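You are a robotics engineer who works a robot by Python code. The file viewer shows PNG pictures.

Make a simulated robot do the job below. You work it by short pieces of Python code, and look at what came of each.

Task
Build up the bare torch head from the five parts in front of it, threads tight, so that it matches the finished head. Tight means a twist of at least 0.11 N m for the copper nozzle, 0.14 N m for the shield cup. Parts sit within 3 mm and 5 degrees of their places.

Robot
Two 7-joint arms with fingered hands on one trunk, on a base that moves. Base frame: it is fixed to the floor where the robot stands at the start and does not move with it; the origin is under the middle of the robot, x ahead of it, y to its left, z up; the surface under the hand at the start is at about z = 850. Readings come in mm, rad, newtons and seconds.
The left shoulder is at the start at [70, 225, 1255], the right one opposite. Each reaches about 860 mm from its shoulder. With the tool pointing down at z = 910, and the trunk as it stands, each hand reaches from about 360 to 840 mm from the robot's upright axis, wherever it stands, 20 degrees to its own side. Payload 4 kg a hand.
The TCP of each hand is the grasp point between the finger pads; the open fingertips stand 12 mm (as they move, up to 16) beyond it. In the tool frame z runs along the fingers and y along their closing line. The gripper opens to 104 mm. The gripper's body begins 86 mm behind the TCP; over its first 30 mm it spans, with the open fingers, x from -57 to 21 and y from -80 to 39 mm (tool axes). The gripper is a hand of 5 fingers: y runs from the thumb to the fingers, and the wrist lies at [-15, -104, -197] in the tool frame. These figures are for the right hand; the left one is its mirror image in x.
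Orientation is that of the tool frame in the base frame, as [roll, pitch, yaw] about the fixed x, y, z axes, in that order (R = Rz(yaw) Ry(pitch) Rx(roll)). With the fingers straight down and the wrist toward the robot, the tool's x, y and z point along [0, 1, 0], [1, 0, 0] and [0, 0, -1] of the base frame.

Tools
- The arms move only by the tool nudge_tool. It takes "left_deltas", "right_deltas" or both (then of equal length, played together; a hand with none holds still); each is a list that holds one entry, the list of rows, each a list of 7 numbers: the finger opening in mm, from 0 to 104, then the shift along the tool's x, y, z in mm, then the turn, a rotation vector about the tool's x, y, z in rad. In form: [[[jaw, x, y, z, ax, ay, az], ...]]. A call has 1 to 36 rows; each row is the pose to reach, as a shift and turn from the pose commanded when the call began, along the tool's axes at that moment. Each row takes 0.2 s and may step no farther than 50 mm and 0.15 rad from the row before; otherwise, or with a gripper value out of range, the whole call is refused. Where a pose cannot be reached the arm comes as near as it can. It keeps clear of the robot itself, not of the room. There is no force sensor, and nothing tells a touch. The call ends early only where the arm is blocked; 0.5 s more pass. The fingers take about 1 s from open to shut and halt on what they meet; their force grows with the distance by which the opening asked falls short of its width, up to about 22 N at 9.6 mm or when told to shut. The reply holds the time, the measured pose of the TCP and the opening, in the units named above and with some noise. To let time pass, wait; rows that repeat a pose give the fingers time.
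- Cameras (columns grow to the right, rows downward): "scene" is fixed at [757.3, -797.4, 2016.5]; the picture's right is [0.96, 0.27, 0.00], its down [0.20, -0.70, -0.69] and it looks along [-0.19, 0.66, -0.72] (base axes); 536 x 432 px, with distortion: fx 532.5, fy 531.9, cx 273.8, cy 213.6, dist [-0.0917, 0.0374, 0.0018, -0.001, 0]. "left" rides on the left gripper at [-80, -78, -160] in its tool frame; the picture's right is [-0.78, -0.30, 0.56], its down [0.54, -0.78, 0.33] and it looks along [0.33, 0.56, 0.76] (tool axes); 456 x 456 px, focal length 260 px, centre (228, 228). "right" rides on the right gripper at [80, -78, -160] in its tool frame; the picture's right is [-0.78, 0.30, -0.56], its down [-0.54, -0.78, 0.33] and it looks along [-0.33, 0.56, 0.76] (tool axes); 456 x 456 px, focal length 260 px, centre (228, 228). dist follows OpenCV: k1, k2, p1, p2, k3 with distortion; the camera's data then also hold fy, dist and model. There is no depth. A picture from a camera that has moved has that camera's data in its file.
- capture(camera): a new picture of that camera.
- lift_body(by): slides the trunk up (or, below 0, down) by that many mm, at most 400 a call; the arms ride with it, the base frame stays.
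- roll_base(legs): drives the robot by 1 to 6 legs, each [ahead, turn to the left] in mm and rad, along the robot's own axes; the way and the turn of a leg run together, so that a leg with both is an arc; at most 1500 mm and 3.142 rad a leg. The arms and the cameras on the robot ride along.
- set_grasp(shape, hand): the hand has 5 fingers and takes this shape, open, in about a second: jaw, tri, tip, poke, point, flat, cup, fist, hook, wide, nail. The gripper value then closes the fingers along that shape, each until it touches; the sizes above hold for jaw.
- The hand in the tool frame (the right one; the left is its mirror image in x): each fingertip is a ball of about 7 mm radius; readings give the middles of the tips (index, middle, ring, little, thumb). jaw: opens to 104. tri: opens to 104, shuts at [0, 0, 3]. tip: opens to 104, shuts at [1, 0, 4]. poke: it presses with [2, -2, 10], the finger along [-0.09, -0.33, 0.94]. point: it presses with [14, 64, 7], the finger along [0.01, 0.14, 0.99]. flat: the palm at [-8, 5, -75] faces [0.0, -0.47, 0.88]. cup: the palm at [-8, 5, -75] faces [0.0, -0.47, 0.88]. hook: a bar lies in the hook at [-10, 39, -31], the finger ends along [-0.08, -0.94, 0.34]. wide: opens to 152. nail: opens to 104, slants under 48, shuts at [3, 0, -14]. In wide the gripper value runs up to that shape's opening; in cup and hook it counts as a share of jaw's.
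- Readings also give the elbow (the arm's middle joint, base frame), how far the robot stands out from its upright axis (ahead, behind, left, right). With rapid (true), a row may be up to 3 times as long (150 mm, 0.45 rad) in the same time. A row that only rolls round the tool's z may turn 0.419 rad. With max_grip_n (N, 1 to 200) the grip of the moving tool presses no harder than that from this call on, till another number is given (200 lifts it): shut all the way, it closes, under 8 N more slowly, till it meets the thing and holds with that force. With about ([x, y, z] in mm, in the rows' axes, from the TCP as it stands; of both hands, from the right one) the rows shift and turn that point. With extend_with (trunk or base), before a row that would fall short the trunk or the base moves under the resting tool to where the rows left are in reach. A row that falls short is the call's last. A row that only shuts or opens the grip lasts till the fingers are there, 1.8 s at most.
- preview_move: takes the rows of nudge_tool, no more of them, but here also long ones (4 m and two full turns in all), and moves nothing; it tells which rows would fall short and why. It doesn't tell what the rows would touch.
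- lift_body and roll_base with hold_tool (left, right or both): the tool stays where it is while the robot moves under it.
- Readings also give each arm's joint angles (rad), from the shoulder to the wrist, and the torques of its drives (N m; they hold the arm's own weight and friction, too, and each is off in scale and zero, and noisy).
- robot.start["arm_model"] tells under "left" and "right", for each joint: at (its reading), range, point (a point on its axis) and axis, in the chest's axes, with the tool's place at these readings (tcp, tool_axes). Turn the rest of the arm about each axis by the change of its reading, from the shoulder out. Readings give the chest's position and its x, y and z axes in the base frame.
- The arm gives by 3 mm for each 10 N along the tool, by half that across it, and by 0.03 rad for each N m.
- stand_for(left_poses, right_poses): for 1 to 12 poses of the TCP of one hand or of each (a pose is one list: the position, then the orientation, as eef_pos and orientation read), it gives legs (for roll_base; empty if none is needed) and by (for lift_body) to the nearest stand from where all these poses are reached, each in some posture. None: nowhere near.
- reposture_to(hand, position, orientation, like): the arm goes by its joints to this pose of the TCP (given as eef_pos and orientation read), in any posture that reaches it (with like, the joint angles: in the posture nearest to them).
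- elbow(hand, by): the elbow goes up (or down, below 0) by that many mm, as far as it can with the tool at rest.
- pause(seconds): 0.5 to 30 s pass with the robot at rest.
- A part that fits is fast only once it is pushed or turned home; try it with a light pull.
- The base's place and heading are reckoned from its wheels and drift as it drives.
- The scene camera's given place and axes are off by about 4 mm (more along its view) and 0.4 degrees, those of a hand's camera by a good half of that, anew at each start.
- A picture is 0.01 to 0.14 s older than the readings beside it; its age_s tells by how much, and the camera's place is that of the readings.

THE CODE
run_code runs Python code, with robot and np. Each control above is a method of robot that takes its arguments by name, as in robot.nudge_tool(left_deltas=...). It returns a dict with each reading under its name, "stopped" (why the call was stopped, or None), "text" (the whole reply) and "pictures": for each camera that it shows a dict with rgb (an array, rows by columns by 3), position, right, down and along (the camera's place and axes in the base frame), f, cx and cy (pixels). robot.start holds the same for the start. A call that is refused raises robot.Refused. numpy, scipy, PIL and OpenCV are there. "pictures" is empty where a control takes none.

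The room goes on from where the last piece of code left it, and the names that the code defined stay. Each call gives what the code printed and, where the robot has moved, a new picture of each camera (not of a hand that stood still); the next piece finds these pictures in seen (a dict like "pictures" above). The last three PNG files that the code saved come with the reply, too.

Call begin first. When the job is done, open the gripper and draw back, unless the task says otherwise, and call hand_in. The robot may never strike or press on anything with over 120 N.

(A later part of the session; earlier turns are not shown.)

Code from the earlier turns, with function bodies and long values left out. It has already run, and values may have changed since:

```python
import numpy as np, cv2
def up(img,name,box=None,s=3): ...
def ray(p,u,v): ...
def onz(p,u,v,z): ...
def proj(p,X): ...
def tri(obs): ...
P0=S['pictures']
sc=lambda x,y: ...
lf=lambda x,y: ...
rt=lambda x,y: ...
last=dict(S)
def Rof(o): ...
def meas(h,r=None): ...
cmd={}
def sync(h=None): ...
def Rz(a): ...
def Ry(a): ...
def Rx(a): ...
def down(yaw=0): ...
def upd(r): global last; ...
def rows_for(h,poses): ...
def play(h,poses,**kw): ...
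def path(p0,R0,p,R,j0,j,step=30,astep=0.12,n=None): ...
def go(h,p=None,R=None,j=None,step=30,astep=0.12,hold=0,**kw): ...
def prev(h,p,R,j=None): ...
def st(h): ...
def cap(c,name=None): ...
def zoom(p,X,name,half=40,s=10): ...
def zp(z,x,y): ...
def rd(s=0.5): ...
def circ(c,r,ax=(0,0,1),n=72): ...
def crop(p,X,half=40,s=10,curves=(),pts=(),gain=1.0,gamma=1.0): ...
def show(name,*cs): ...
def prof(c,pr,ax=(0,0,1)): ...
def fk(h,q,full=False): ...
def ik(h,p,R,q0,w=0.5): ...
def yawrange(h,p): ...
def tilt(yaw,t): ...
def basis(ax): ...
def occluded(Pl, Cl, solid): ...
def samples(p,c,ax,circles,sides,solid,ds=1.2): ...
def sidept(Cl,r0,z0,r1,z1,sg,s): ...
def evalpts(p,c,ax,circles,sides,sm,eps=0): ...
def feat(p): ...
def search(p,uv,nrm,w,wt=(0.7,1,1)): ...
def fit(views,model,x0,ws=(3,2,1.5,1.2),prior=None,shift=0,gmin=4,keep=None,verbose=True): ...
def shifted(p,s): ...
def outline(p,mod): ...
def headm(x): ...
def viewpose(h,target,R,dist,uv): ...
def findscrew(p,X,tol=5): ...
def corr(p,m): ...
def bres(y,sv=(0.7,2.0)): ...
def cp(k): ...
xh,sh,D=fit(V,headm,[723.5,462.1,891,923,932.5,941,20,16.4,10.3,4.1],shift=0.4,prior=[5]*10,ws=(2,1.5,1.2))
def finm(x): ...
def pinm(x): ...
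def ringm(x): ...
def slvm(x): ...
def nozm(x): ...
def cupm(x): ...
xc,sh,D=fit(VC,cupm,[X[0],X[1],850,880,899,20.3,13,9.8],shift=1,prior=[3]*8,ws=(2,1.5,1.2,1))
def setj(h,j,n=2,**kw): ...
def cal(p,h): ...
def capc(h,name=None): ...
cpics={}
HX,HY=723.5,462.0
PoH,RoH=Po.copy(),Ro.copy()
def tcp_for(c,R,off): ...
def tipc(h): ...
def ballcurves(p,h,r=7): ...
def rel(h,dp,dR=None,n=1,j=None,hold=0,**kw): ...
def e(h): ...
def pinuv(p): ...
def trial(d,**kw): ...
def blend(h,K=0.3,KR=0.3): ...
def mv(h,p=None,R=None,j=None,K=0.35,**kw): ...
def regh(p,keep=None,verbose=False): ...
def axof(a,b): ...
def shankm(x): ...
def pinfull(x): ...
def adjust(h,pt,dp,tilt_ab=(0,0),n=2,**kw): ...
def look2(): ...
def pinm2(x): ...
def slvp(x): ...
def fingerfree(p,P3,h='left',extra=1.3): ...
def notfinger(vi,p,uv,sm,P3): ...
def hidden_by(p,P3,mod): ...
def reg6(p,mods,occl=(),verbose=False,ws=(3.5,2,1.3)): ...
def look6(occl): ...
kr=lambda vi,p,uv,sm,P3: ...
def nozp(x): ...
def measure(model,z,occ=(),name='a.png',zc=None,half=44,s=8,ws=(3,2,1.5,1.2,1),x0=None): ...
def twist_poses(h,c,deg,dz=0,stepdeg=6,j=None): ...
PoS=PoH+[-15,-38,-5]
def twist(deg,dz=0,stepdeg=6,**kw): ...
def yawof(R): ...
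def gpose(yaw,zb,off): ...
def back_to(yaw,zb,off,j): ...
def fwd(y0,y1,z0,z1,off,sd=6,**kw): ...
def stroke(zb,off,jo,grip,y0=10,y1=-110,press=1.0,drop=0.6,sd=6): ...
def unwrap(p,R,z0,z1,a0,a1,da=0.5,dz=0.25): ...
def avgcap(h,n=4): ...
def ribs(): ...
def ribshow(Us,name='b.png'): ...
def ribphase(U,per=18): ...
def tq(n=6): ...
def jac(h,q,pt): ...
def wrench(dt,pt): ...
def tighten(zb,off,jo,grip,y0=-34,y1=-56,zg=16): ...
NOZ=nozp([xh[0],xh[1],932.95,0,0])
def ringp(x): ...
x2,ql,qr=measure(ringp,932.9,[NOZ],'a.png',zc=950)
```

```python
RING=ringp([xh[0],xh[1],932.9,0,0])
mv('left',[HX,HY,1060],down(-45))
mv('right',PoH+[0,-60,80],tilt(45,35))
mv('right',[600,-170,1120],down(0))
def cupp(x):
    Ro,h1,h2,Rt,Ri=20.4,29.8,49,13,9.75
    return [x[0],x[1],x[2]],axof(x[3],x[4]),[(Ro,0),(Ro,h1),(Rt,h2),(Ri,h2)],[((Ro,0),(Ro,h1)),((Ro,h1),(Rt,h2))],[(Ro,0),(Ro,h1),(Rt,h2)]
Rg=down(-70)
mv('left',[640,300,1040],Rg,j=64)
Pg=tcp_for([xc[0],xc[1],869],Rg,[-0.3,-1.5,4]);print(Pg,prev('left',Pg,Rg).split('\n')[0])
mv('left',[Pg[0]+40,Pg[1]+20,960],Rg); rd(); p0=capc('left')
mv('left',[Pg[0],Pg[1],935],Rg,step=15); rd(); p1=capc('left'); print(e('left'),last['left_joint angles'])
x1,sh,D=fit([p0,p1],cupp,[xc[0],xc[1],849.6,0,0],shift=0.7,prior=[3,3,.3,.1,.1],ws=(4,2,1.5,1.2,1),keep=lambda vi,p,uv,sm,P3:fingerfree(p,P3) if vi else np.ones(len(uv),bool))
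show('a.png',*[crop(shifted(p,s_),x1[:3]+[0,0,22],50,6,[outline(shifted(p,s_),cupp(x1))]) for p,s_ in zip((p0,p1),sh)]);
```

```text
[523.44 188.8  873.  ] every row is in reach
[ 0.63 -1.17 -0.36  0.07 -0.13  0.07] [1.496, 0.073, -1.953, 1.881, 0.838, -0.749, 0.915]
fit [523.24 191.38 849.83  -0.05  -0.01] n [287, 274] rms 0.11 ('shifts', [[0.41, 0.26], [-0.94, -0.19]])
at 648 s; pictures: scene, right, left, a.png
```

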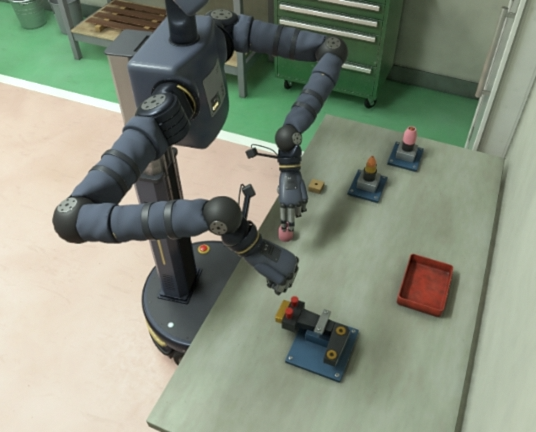

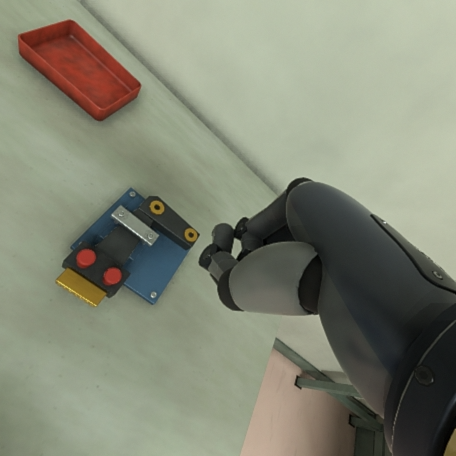

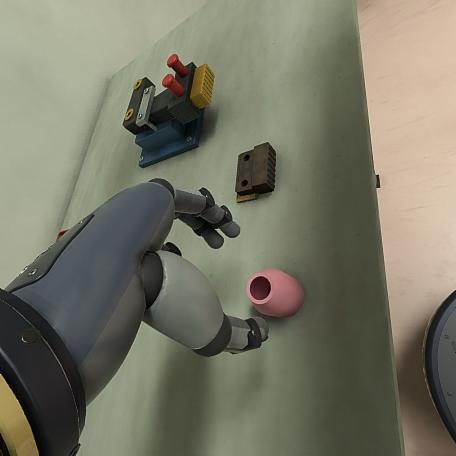

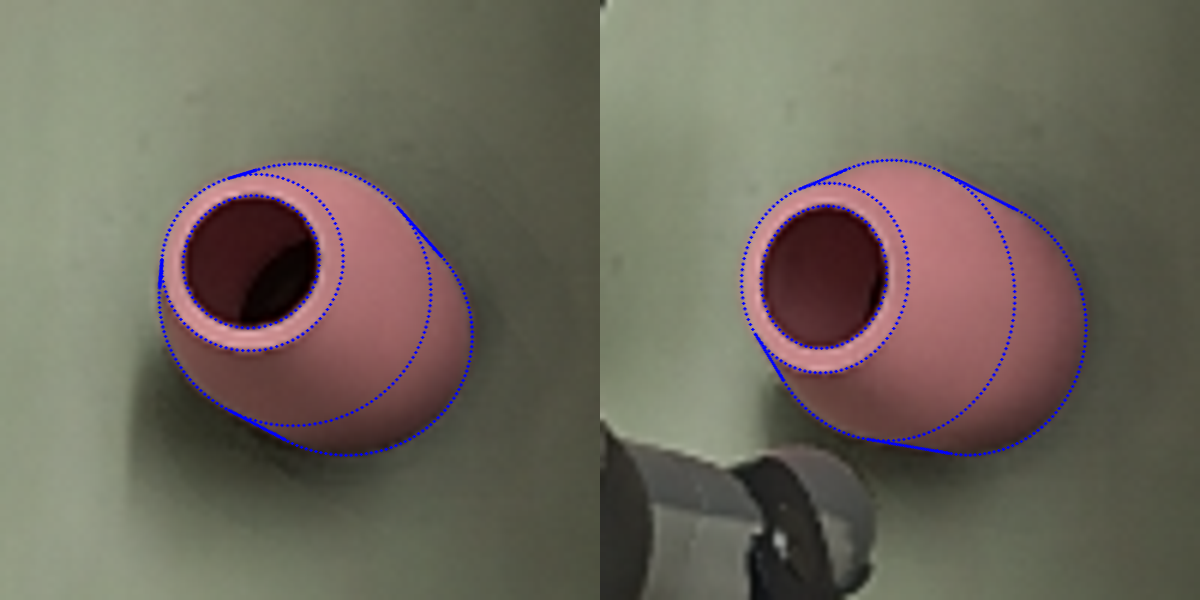

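```python
Pg=tcp_for([x1[0],x1[1],869],Rg,[-0.3,-1.2,4])
mv('left',[Pg[0],Pg[1],895],Rg,step=10); mv('left',Pg,Rg,step=6); print(e('left')); rd()
p2=capc('left'); pm,Rm=meas('left')
x2,sh,D=fit([p2],cupp,x1,prior=[3,3,.1,.1,.1],ws=(3,1.5,1.2,1),keep=notfinger); print('in tool',Rm.T@(x2[:3]-pm))
if np.hypot(*((Rm.T@(x2[:3]-pm))[:2]-[-0.3,-1.2]))<2.5:
    setj('left',0,1,max_grip_n=10); rd(); print(last['left_opening'],last['left_fingertips'])
    rel('left',[0,0,40],n=6); rd(); print(last['left_opening'],last['left_fingertips'])
    p3=capc('left'); pm,Rm=meas('left')
    x3,sh,D=fit([p3],cupp,[*(pm+Rm@[0,-1,23.3]),0,0],prior=[3,3,.3,5,5],ws=(3,1.5,1.2,1),keep=notfinger); print(Rm.T@(x3[:3]-pm))
    show('a.png',crop(p2,(234,278),52,6,[outline(p2,cupp(x2))],gain=1.2),crop(p3,(234,278),52,6,[outline(p3,cupp(x3))],gain=1.2));
```

```text
[-1.45  0.16  0.72 -0.08  0.29 -0.3 ]
fit [522.25 192.16 849.74  -0.22  -0.04] n [234] rms 0.13 
in tool [ 0.73 -1.21 24.46]
35.2 [[-9.7, 22.4, 4.3], [8.8, 22.9, 2.8], [25.4, -7.1, -61.8], [35.9, -7.3, -66.8], [0.1, -25.8, 3.0]]
34.6 [[-9.7, 22.4, 4.3], [8.0, 22.8, 2.8], [26.1, -4.0, -66.4], [37.3, -5.1, -71.0], [0.1, -25.8, 3.0]]
fit [524.36 192.5  888.95  -1.61  -0.58] n [183] rms 0.13 
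[ 2.57 -1.02 23.64]
at 656 s; pictures: scene, left, a.png
```

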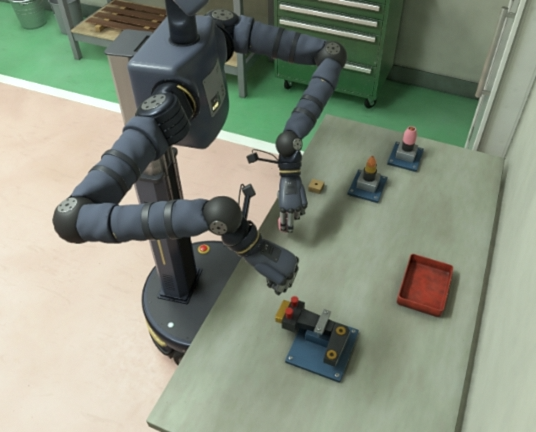

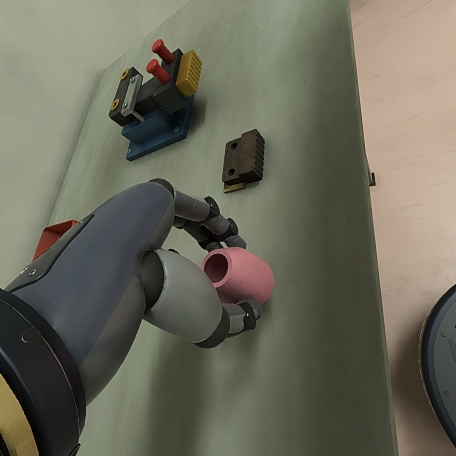

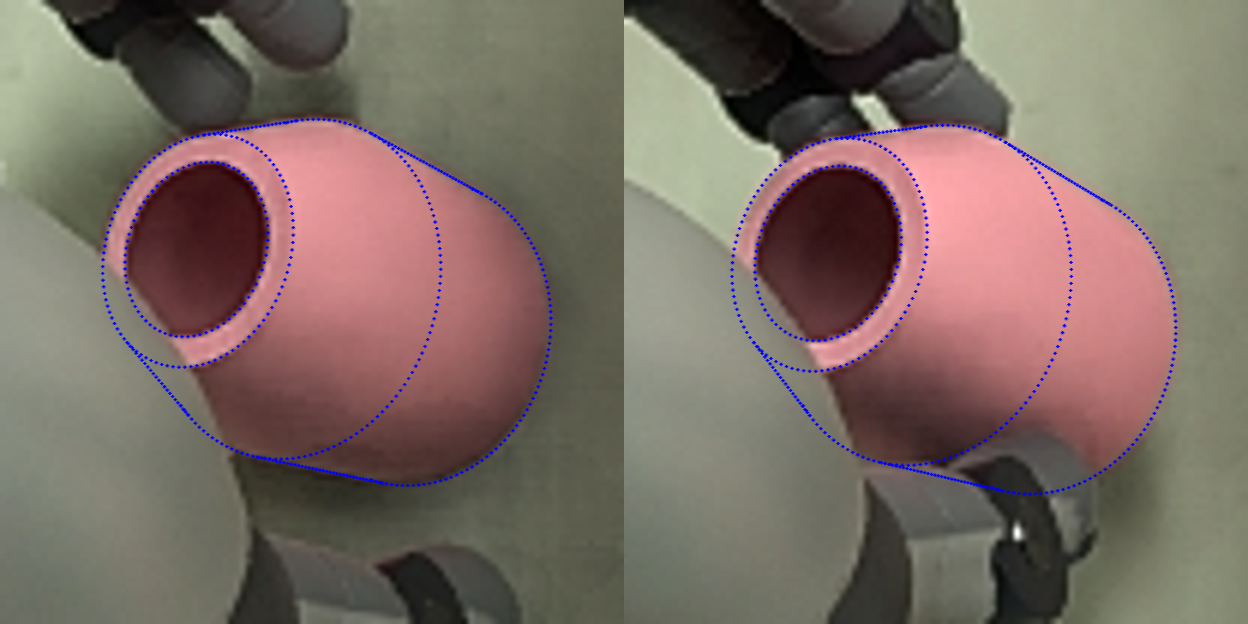

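```python
mv('left',[540,215,1060],Rg,step=22)
Rg=down(-45)
mv('left',[HX,HY,1070],Rg,step=25)
mv('right',[720,200,1100],tilt(30,25))
mv('right',PoS+[0,-30,30],RoH); mv('right',PoS+[5,10,0],RoH)
mv('left',[HX-0.5,HY-1.5,1030],Rg,step=15)
mv('left',[HX-0.5,HY-1.5,1004],Rg,step=8)
x2,ql,qr=measure(cupp,980.3,[NOZ,RING],'a.png',ws=(4,2,1.5,1.2,1),half=56,s=6,zc=992)
```

```text
fit [722.63 463.58 979.51  -1.34  -1.95] n [187, 235] rms 0.15 
off [-0.89  1.57] z 979.51 tilt [-1.34 -1.95] e [-0.74  0.56 -0.14 -0.02 -0.12  0.02] open 34.8
at 670 s; pictures: scene, right, left, a.png
```

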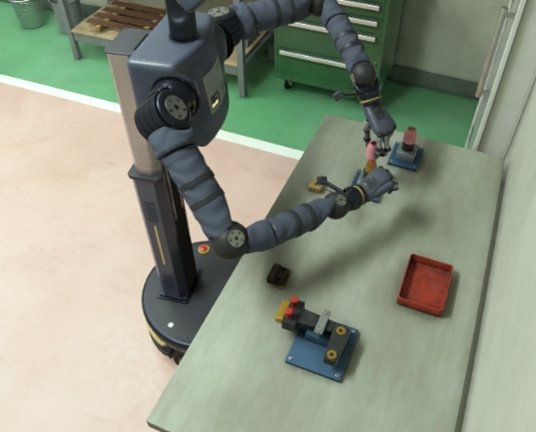

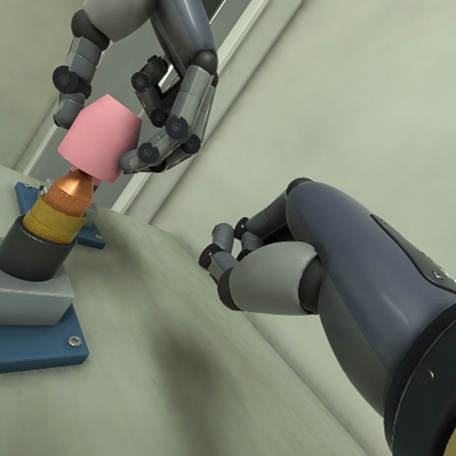

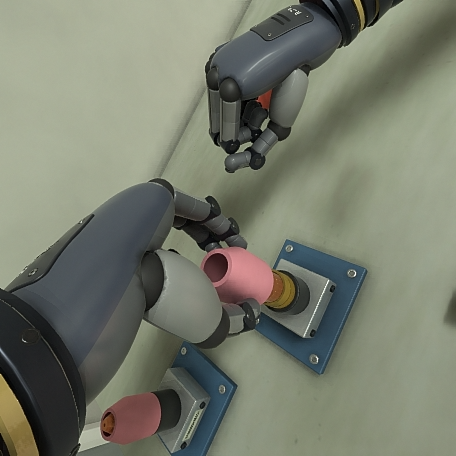

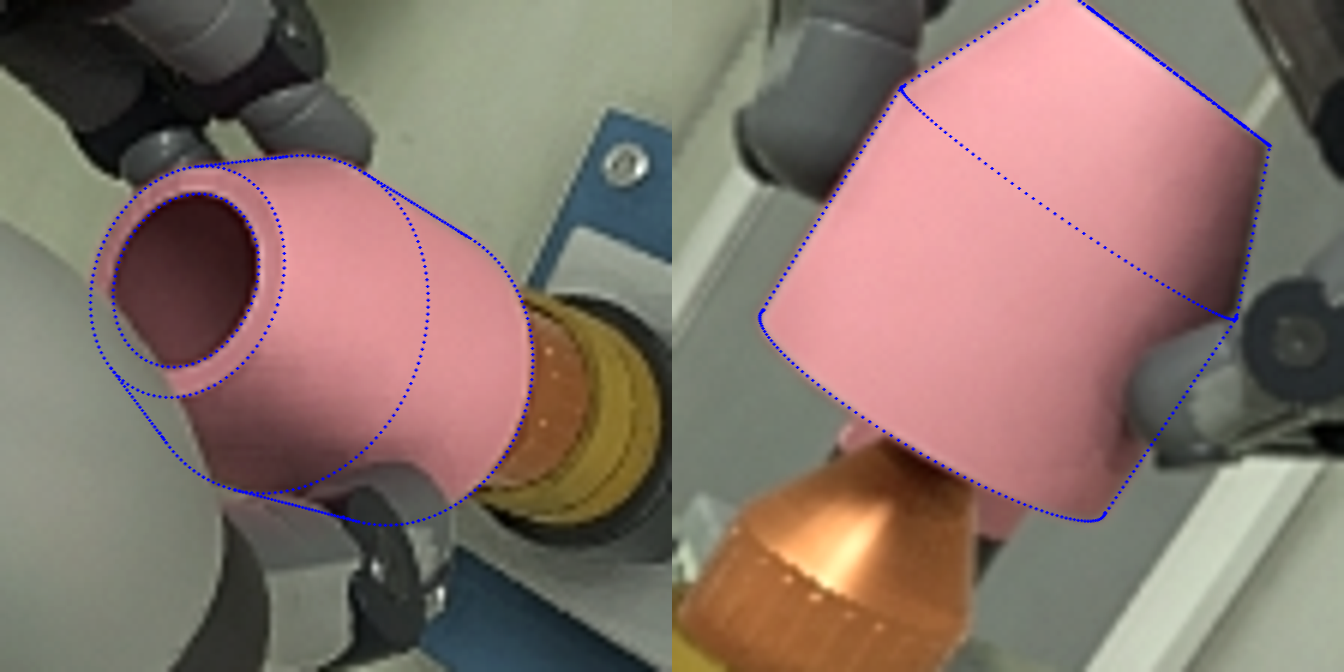

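```python
adjust('left',x2[:3],[0.9,-1.5,-12],(x2[3],x2[4]),n=4)
rel('left',[0,0,-20],n=6)
x2,ql,qr=measure(cupp,947.5,[NOZ,RING],'a.png',half=56,s=6,zc=962)
```

```text
fit [723.74 461.8  947.19  -0.74   0.56] n [183, 236] rms 0.18 
off [ 0.21 -0.21] z 947.19 tilt [-0.74  0.56] e [ 0.18  1.31 -0.62  0.23 -0.17 -0.14] open 34.3
at 673 s; pictures: scene, left, a.png
```

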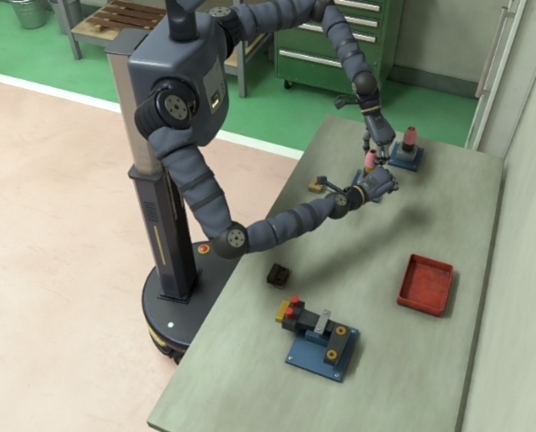

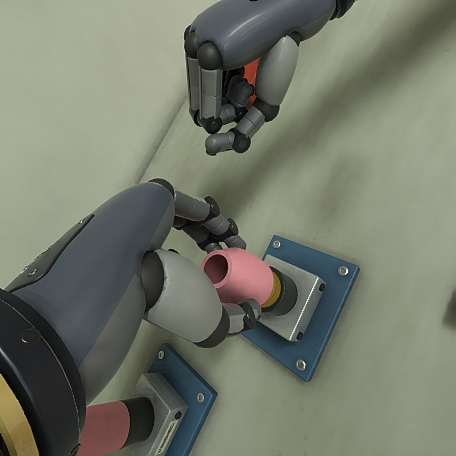

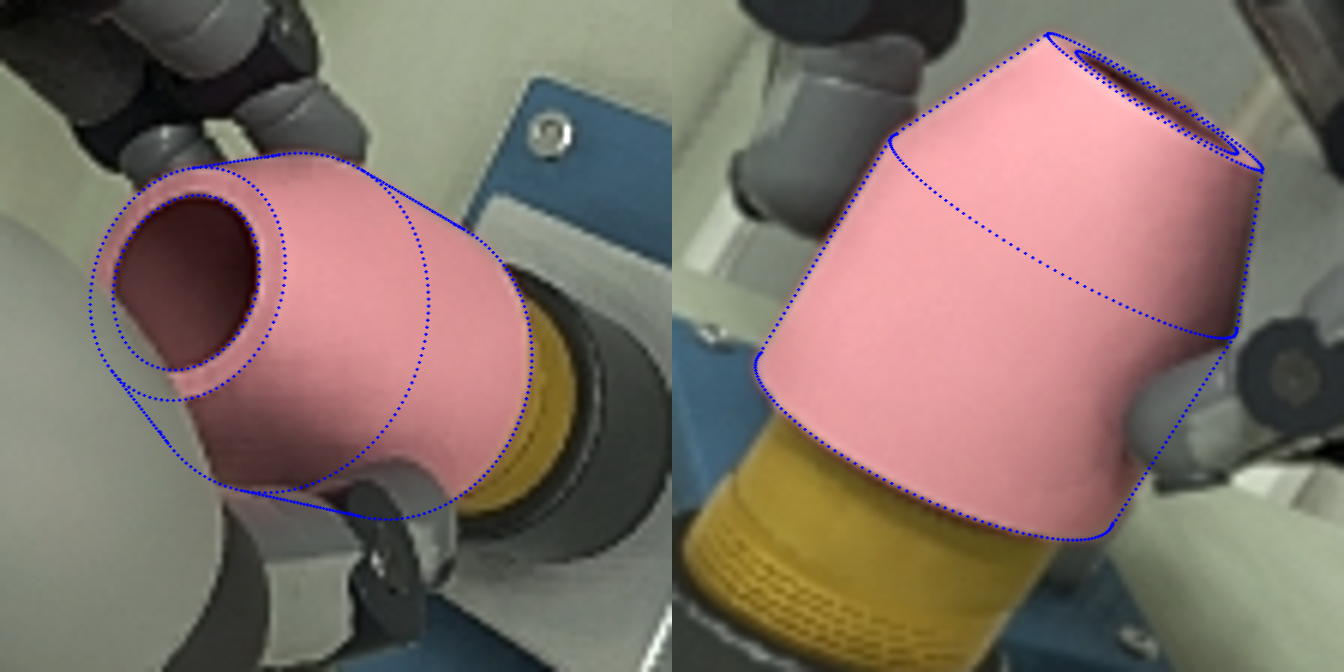

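```python
adjust('left',x2[:3],[-0.1,0.1,-5.5],(x2[3]*.7,x2[4]*.7),n=4)
x2,ql,qr=measure(cupp,941.7,[NOZ,RING],None)
for dz in (-6,-5,-3,-2,-1.5):
    zprev=x2[2]
    d=np.clip(xh[:2]-x2[:2],-.4,.4)*0.5
    rel('left',[d[0],d[1],dz],n=max(2,int(-dz/1.5)))
    x2,ql,qr=measure(cupp,zprev+dz*0.7,[NOZ,RING],'a.png',half=56,s=6,zc=950); print(cmd['left'][0])
    if zprev-x2[2]<-dz*0.45: break
```

```text
fit [723.41 462.07 941.8    0.01   0.21] n [180, 237] rms 0.20 
off [-0.12  0.07] z 941.80 tilt [0.01 0.21] e [-0.64 -0.81 -0.8   0.17  0.05 -0.06] open 34.3
fit [723.07 462.02 935.93  -0.14   0.25] n [181, 232] rms 0.19 
off [-0.45  0.02] z 935.93 tilt [-0.14  0.25] e [-0.5   0.12 -0.8   0.17  0.05 -0.06] open 34.3
[724.1  459.98 960.7 ]
fit [724.02 461.19 930.39  -0.3    0.16] n [183, 232] rms 0.19 
off [ 0.49 -0.82] z 930.39 tilt [-0.3   0.16] e [ 0.9  -0.37 -1.4   0.25 -0.03 -0.06] open 33.2
[724.3  459.97 955.7 ]
fit [723.45 461.93 927.64  -0.03  -0.24] n [187, 218] rms 0.23 
off [-0.08 -0.08] z 927.64 tilt [-0.03 -0.24] e [-1.    0.63  0.5   0.25 -0.03 -0.06] open 33.3
[724.1  460.17 952.7 ]
fit [723.43 461.92 927.68  -0.    -0.2 ] n [183, 221] rms 0.22 
off [-0.1  -0.08] z 927.68 tilt [-0.  -0.2] e [-1.14  0.49  2.1   0.21 -0.07  0.06] open 33.8
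[724.14 460.21 950.7 ]
at 681 s; pictures: scene, left, a.png
```

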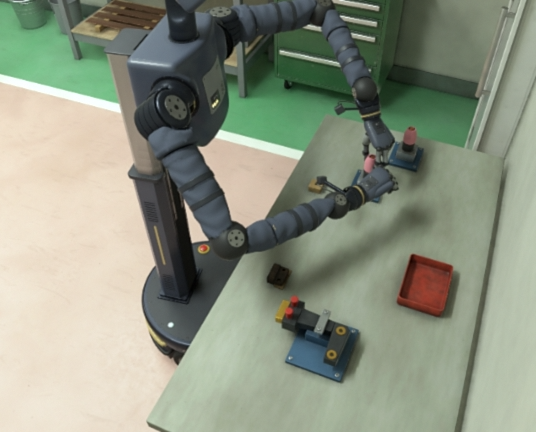

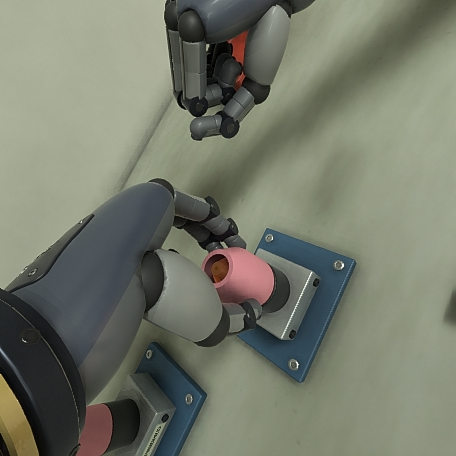

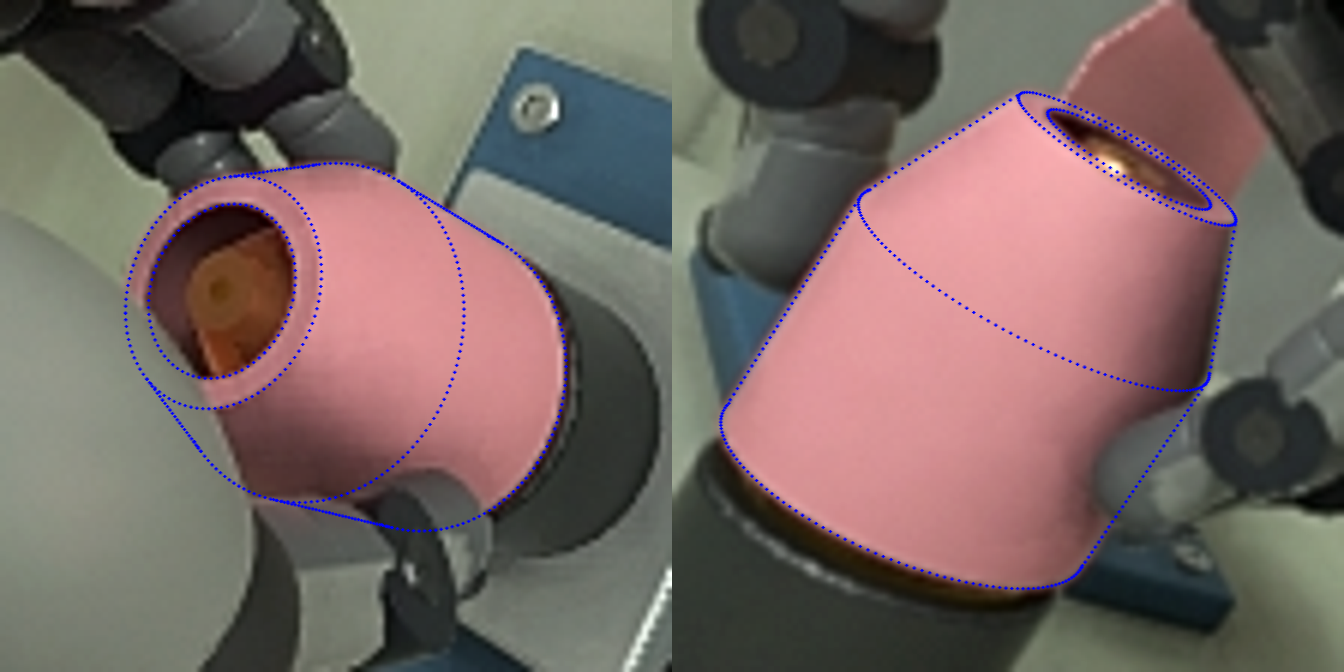

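```python
mv('right',PoS,RoH)
CC=xh[:2]+np.array([0.4,0.0])
twist(-65,-0.2); print(e('left'),last['left_opening'])
COFF=[0.0,-1.3,23.5]
setj('left',58,3)
back_to(-45,927.5,COFF,58)
x2,ql,qr=measure(cupp,927.5,[NOZ,RING],'a.png',half=56,s=6,zc=950); zc_hist=[(65,round(float(x2[2]),2))]
for i in range(2):
    stroke(x2[2],COFF,58,10,press=1.0,drop=0.4)
    x2,ql,qr=measure(cupp,x2[2]-0.4,[NOZ,RING],'a.png',half=56,s=6,zc=950); zc_hist.append((zc_hist[-1][0]+120,round(float(x2[2]),2)))
print(zc_hist)
```

```text
[ 0.61 -0.05  1.   -0.13  0.02 -0.02] 34.1
fit [723.38 462.   927.37  -0.05  -0.15] n [245, 256] rms 0.20 
off [-0.15 -0.  ] z 927.37 tilt [-0.05 -0.15] e [ 0.65  0.91 -0.1   0.19 -0.14 -0.14] open 57.4
 open 33.7 -> 33.2 e [ 0.02 -0.49 -0.47 -0.11 -0.02 -0.11] tq [18.13, 1.0, 4.95, 0.69, 0.3, -0.67, 0.14] tips [ -7.7  22.9   3.7   8.7  21.8   3.8   0.8 -26.2   2.8]
fit [723.41 462.01 926.78  -0.06  -0.22] n [248, 261] rms 0.21 
off [-0.11 -0.  ] z 926.78 tilt [-0.06 -0.22] e [-0.45  1.81  0.23  0.06 -0.1  -0.02] open 57.3
 open 32.8 -> 31.7 e [ 1.52 -0.59  0.32 -0.32  0.06 -0.23] tq [18.74, 0.95, 5.26, 1.07, 0.59, -1.02, 0.14] tips [ -7.8  23.2   3.9  10.6  20.9   4.7  -0.5 -25.9   2.3]
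fit [723.42 461.9  926.18  -0.1   -0.16] n [232, 260] rms 0.20 
off [-0.11 -0.1 ] z 926.18 tilt [-0.1  -0.16] e [-0.85 -1.19 -0.78  0.19  0.19  0.03] open 58.7
[(65, 927.37), (185, 926.78), (305, 926.18)]
at 714 s; pictures: scene, right, left, a.png
```

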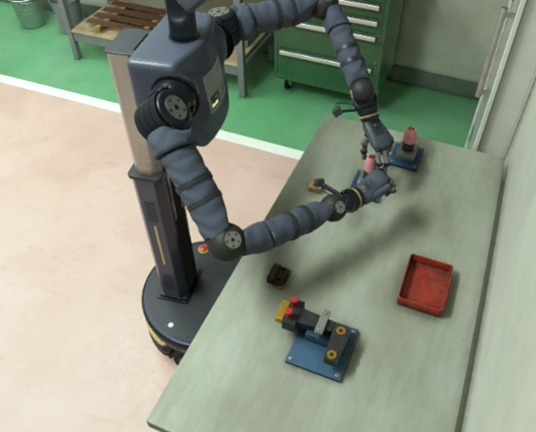

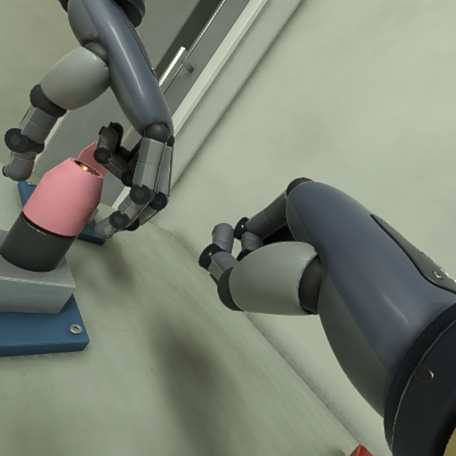

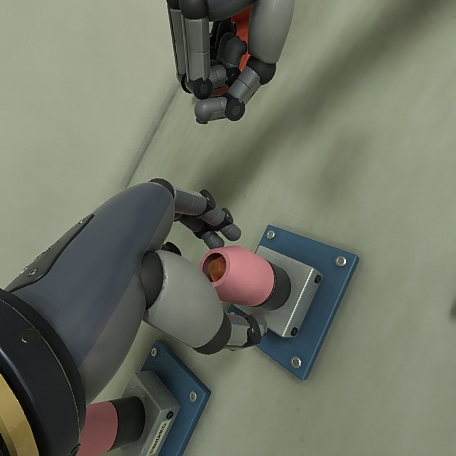

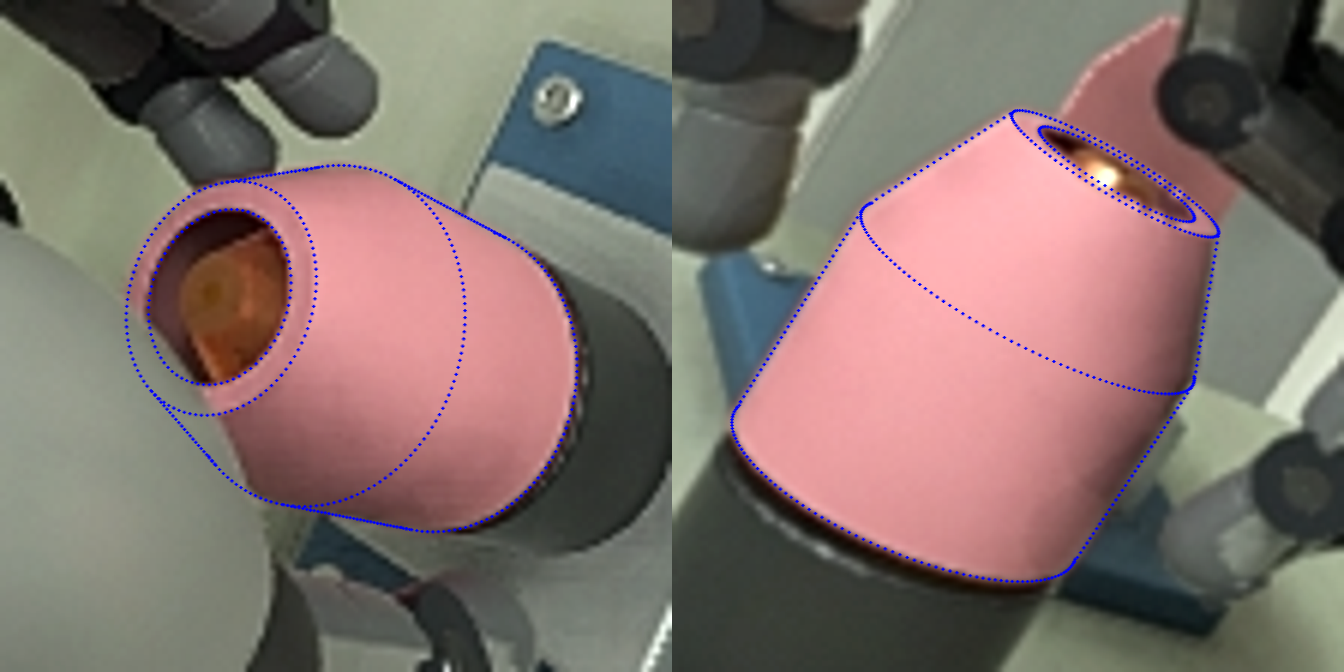

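```python
for i in range(4):
    zp_=x2[2]
    stroke(x2[2],COFF,58,10,press=0.6,drop=0.6)
    x2,ql,qr=measure(cupp,x2[2]-0.55,[NOZ,RING],'a.png',half=56,s=6,zc=950); zc_hist.append((zc_hist[-1][0]+120,round(float(x2[2]),2)))
    if zp_-x2[2]<0.3: break
print(zc_hist)
```

```text
open 34.5 -> 34.0 e [-0.08  0.41  1.42 -0.36 -0.05 -0.28] tq [18.12, 0.63, 5.84, 1.01, 0.7, -0.98, 0.2] tips [ -8.8  23.    4.2  10.4  22.3   2.8   1.  -25.9   2.8]
fit [723.45 461.99 925.78   0.02  -0.11] n [243, 255] rms 0.21 
off [-0.08 -0.02] z 925.78 tilt [ 0.02 -0.11] e [ 0.05 -0.69 -0.18  0.06  0.23 -0.08] open 57.4
 open 32.5 -> 30.2 e [ 1.52 -2.29  1.12 -0.11 -0.2   0.29] tq [19.31, 1.44, 5.58, 0.82, 0.35, -1.03, 0.17] tips [ -9.2  22.    5.2   8.8  19.5   3.9  -1.  -26.8   3.1]
fit [723.45 461.96 925.15   0.08  -0.13] n [246, 259] rms 0.23 
off [-0.07 -0.04] z 925.15 tilt [ 0.08 -0.13] e [-0.15  0.61 -0.28  0.02  0.02 -0.14] open 58.8
 open 35.4 -> 31.5 e [ 0.22 -0.59  0.45 -0.26 -0.27 -0.23] tq [19.16, 1.08, 5.48, 0.47, 0.49, -0.97, 0.15] tips [ -8.6  22.8   3.9   9.1  21.1   4.2   0.6 -25.9   2.7]
fit [723.47 461.85 924.65   0.05  -0.12] n [250, 259] rms 0.21 
off [-0.06 -0.16] z 924.65 tilt [ 0.05 -0.12] e [-0.25  1.71 -0.05 -0.1   0.06 -0.08] open 58.5
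 open 32.6 -> 31.6 e [ 0.02 -1.29  0.85 -0.24 -0.22 -0.05] tq [19.39, 2.62, 5.76, -0.57, -0.03, -0.78, 0.09] tips [ -8.6  22.3   4.5   8.9  19.4   3.3  -0.4 -26.6   3.4]
fit [723.51 461.97 924.13   0.25  -0.17] n [253, 261] rms 0.22 
off [-0.02 -0.04] z 924.13 tilt [ 0.25 -0.17] e [-1.15  1.71  1.65 -0.1   0.15 -0.02] open 58.1
[(65, 927.37), (185, 926.78), (305, 926.18), (425, 925.78), (545, 925.15), (665, 924.65), (785, 924.13)]
at 766 s; pictures: scene, a.png
```

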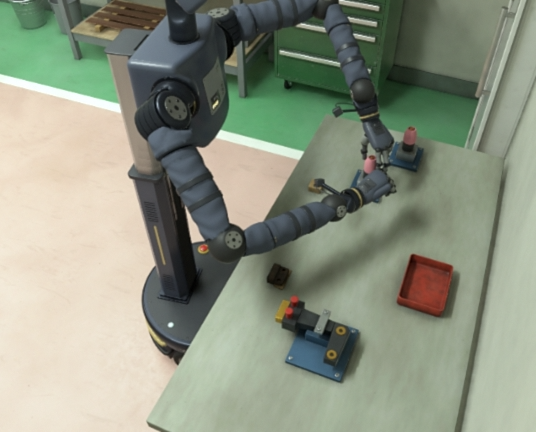

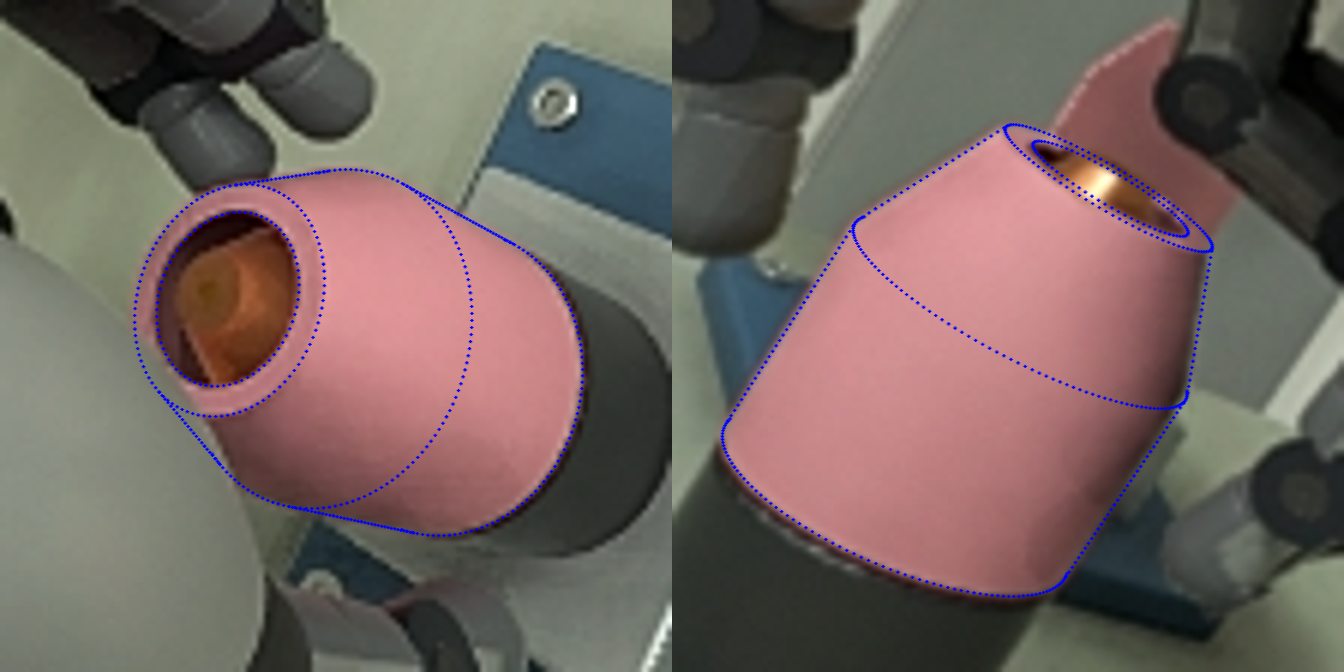

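```python
stroke(x2[2],COFF,58,10,press=0.5,drop=0.5)
x2,ql,qr=measure(cupp,x2[2]-0.5,[NOZ,RING],'a.png',half=56,s=6,zc=950); zc_hist.append((zc_hist[-1][0]+120,round(float(x2[2]),2)))
for i in range(5):
    zp_=x2[2]
    stroke(x2[2],COFF,58,10,y0=-15,y1=-75,press=0.3,drop=0.2,sd=4)
    x2,ql,qr=measure(cupp,x2[2]-0.15,[NOZ,RING],'a.png',half=56,s=6,zc=950); zc_hist.append((zc_hist[-1][0]+60,round(float(x2[2]),2)))
    if zp_-x2[2]<0.08: break
print(zc_hist)
```

```text
open 33.0 -> 31.5 e [ 1.02 -2.69  1.47 -0.43  0.09  0.23] tq [17.44, 1.85, 5.1, 1.07, 0.37, -1.11, 0.21] tips [ -9.7  21.9   4.1   9.7  19.9   4.    1.7 -27.1   2.8]
fit [723.43 461.93 923.82  -0.16  -0.06] n [235, 259] rms 0.17 
off [-0.09 -0.08] z 923.82 tilt [-0.16 -0.06] e [-0.85  0.61  0.07  0.15 -0.02 -0.08] open 57.8
 open 33.4 -> 32.8 e [ 1.04 -0.05 -1.02  0.05 -0.05  0.07] tq [16.76, 0.18, 6.3, 0.97, 0.52, -0.38, 0.11] tips [ -8.3  23.6   3.9   9.1  21.9   4.1  -0.4 -26.    2.5]
fit [723.47 461.99 923.69  -0.06  -0.18] n [241, 256] rms 0.19 
off [-0.06 -0.02] z 923.69 tilt [-0.06 -0.18] e [-0.35  0.11  0.68  0.15  0.23  0.03] open 56.6
 open 32.6 -> 32.0 e [ 1.84 -2.55  0.01 -0.2  -0.05 -0.1 ] tq [16.64, 0.86, 6.37, 1.13, 0.67, -0.55, 0.19] tips [ -9.5  23.4   4.1   8.9  21.2   4.7  -0.7 -26.    2.2]
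fit [723.54 461.96 923.43  -0.23  -0.23] n [244, 261] rms 0.20 
off [ 0.01 -0.05] z 923.43 tilt [-0.23 -0.23] e [ 0.05  0.21 -0.09  0.11  0.19 -0.08] open 58.0
 open 33.3 -> 31.7 e [ 2.74 -0.65  0.67 -0.18 -0.11  0.87] tq [17.19, -0.37, 6.61, 1.86, 0.78, -0.59, -0.01] tips [ -8.8  22.9   4.6   9.1  20.8   3.6  -2.5 -26.2   2.7]
fit [723.47 461.95 923.21  -0.19  -0.3 ] n [244, 258] rms 0.20 
off [-0.06 -0.06] z 923.21 tilt [-0.19 -0.3 ] e [ 0.05  0.21  0.17  0.02  0.27 -0.08] open 58.5
 open 33.5 -> 33.4 e [ 1.64  0.15 -0.41  0.05 -0.1   0.47] tq [16.08, -1.78, 6.56, 2.91, 1.11, -0.67, 0.26] tips [ -7.8  24.1   4.1   9.2  21.3   3.3   2.6 -24.2   3.4]
fit [723.5  461.99 923.18  -0.17  -0.22] n [245, 258] rms 0.20 
off [-0.03 -0.02] z 923.18 tilt [-0.17 -0.22] e [-0.55  0.61 -1.71  0.11  0.19 -0.14] open 57.1
[(65, 927.37), (185, 926.78), (305, 926.18), (425, 925.78), (545, 925.15), (665, 924.65), (785, 924.13), (905, 923.82), (965, 923.69), (1025, 923.43), (1085, 923.21), (1145, 923.18)]
at 821 s; pictures: scene, a.png
```

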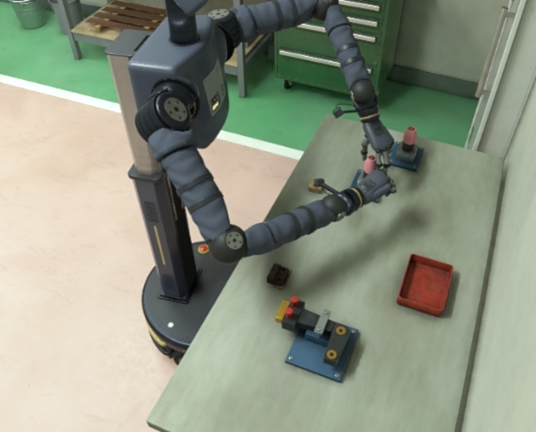

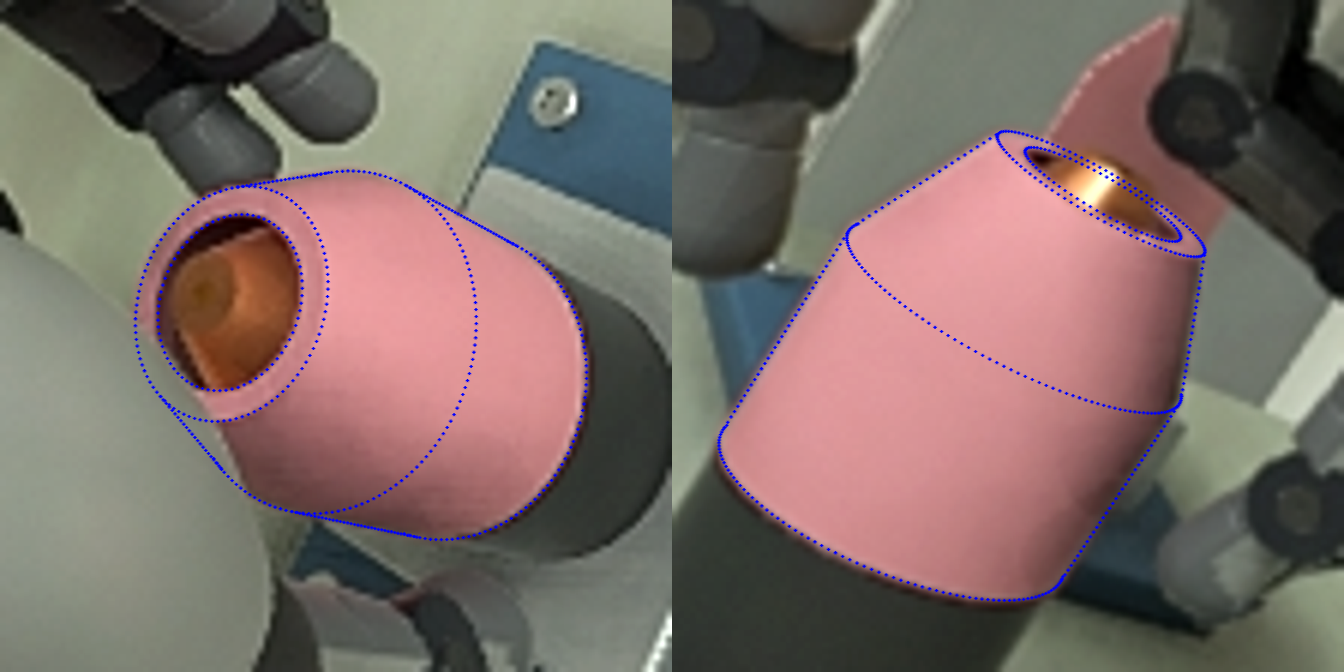

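```python
for g in (10,13):
    tighten(923.2,COFF,58,g,y0=-33,y1=-57,zg=19.5)
    x2,ql,qr=measure(cupp,923.2,[NOZ,RING],'a.png',half=56,s=6,zc=950)
```

```text
closed 33.5 [ -9.2  23.2   4.3   8.3  22.6   4.2  -0.3 -25.8   3.5] [-0.62 -0.1  -0.3  -0.06  0.22 -0.22]
 turned 33.0 [ -9.2  23.2   4.3   8.1  22.7   3.9  -2.3 -25.5   3.7] [-0.44 -0.22 -1.8   0.11  0.21  0.52]
 loaded-free [-0.68 -0.85 -0.18  0.79  0.03 -0.06 -0.17] wrench [-0.63 -1.08 -0.95 -0.    0.   -0.26] [0.97 0.87 1.19 0.14 0.14 0.11] [-1.24 -0.62 -1.4  -0.03  0.32  0.  ]
fit [723.5  461.97 923.2   -0.24  -0.26] n [244, 261] rms 0.21 
off [-0.03 -0.04] z 923.20 tilt [-0.24 -0.26] e [ 0.95  1.51  0.3   0.14 -0.1   0.03] open 58.4
 closed 32.2 [ -8.3  22.3   4.4   9.1  21.7   3.5   0.3 -27.5   3.7] [ 0.48  1.4   0.4  -0.01  0.19 -0.16]
 turned 32.0 [-11.2  22.8   4.9   9.6  20.7   2.3  -1.  -25.8   2.9] [ 1.86  2.08 -1.   -0.3   0.08  0.58]
 loaded-free [-1.62 -1.61 -0.29  1.71  0.16 -0.14 -0.26] wrench [-1.59 -2.39 -1.88 -0.02  0.01 -0.45] [0.98 0.88 1.19 0.14 0.14 0.11] [ 0.36  0.48 -1.7  -0.31  0.21  0.  ]
fit [723.46 461.91 923.23  -0.18  -0.2 ] n [231, 254] rms 0.18 
off [-0.07 -0.09] z 923.23 tilt [-0.18 -0.2 ] e [-0.35 -0.19 -2.1  -0.1   0.23 -0.14] open 58.7
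at 858 s; pictures: scene, a.png
```

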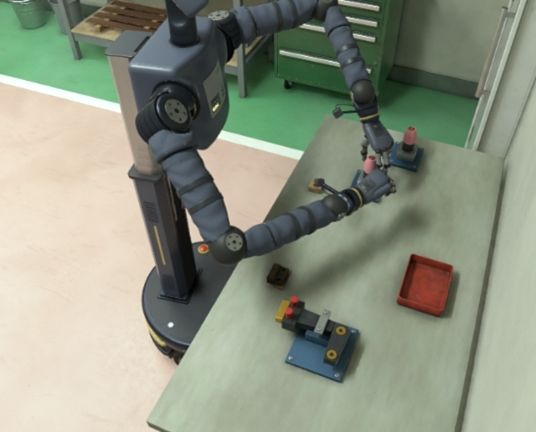

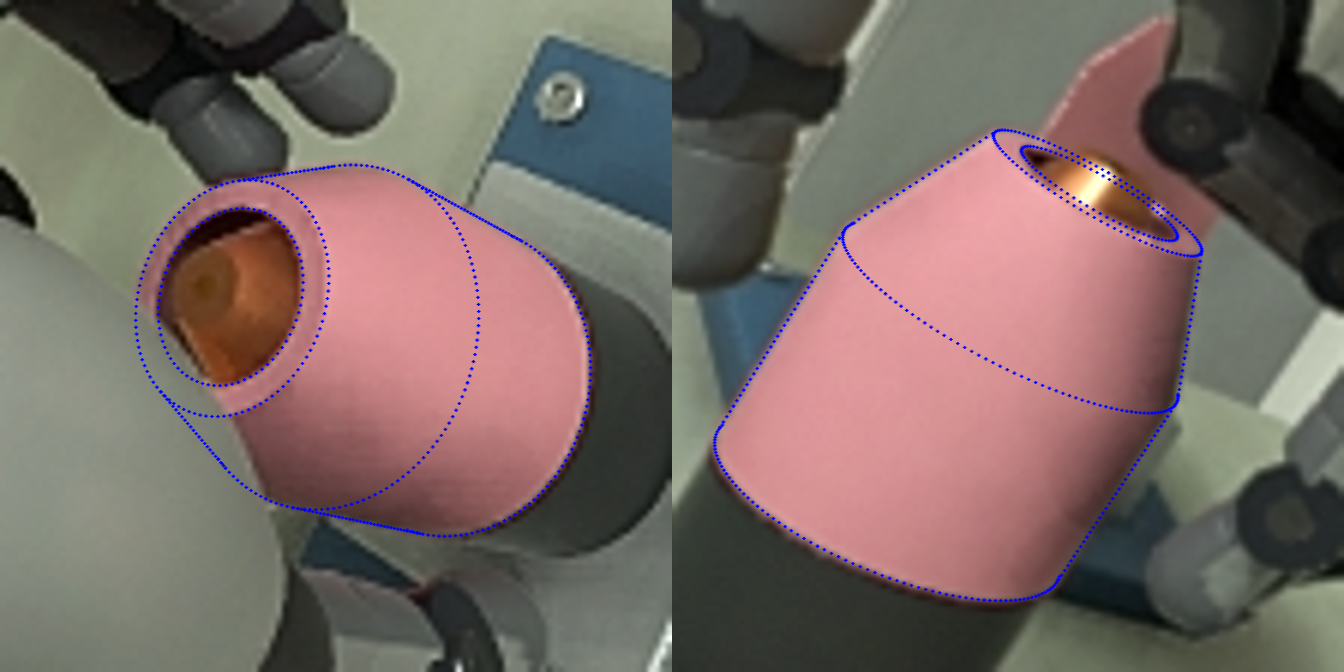

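```python
setj('left',80,3,max_grip_n=200)
rel('left',[0,0,110],n=6); blend('left')
mv('left',[640,620,1150],down(-20),j=104)
Rv=tilt(38,48); Pv=viewpose('right',[HX,HY,940],Rv,215,(150,250)); Pv[2]=max(Pv[2],1010); print(Pv,prev('right',Pv,Rv).split('\n')[0])
mv('right',PoS+[-40,-30,30],tilt(42,48)); rd(); pr=capc('right')
mv('right',PoS+[-60,-140,100],tilt(35,35))
mv('right',[600,60,1150],down(10))
upd(robot.set_grasp(shape='jaw',hand='right')); upd(robot.set_grasp(shape='jaw',hand='left'))
rd(); pl=capc('left'); ps=cap('scene')
print(last['left_opening'],last['right_opening'])
show('a.png',crop(pl,[HX,HY,925],50,6),crop(pl,[828,640,925],50,6),crop(pr,[760,530,940],100,3))
up(np.concatenate([P0['scene']['rgb'][100:400,200:500],ps['rgb'][100:400,200:500]],1),'b.png',None,3)
```

```text
[ 730.61  404.37 1010.  ] every row is in reach
104.0 101.8
at 872 s; pictures: scene, right, left, a.png, b.png
```

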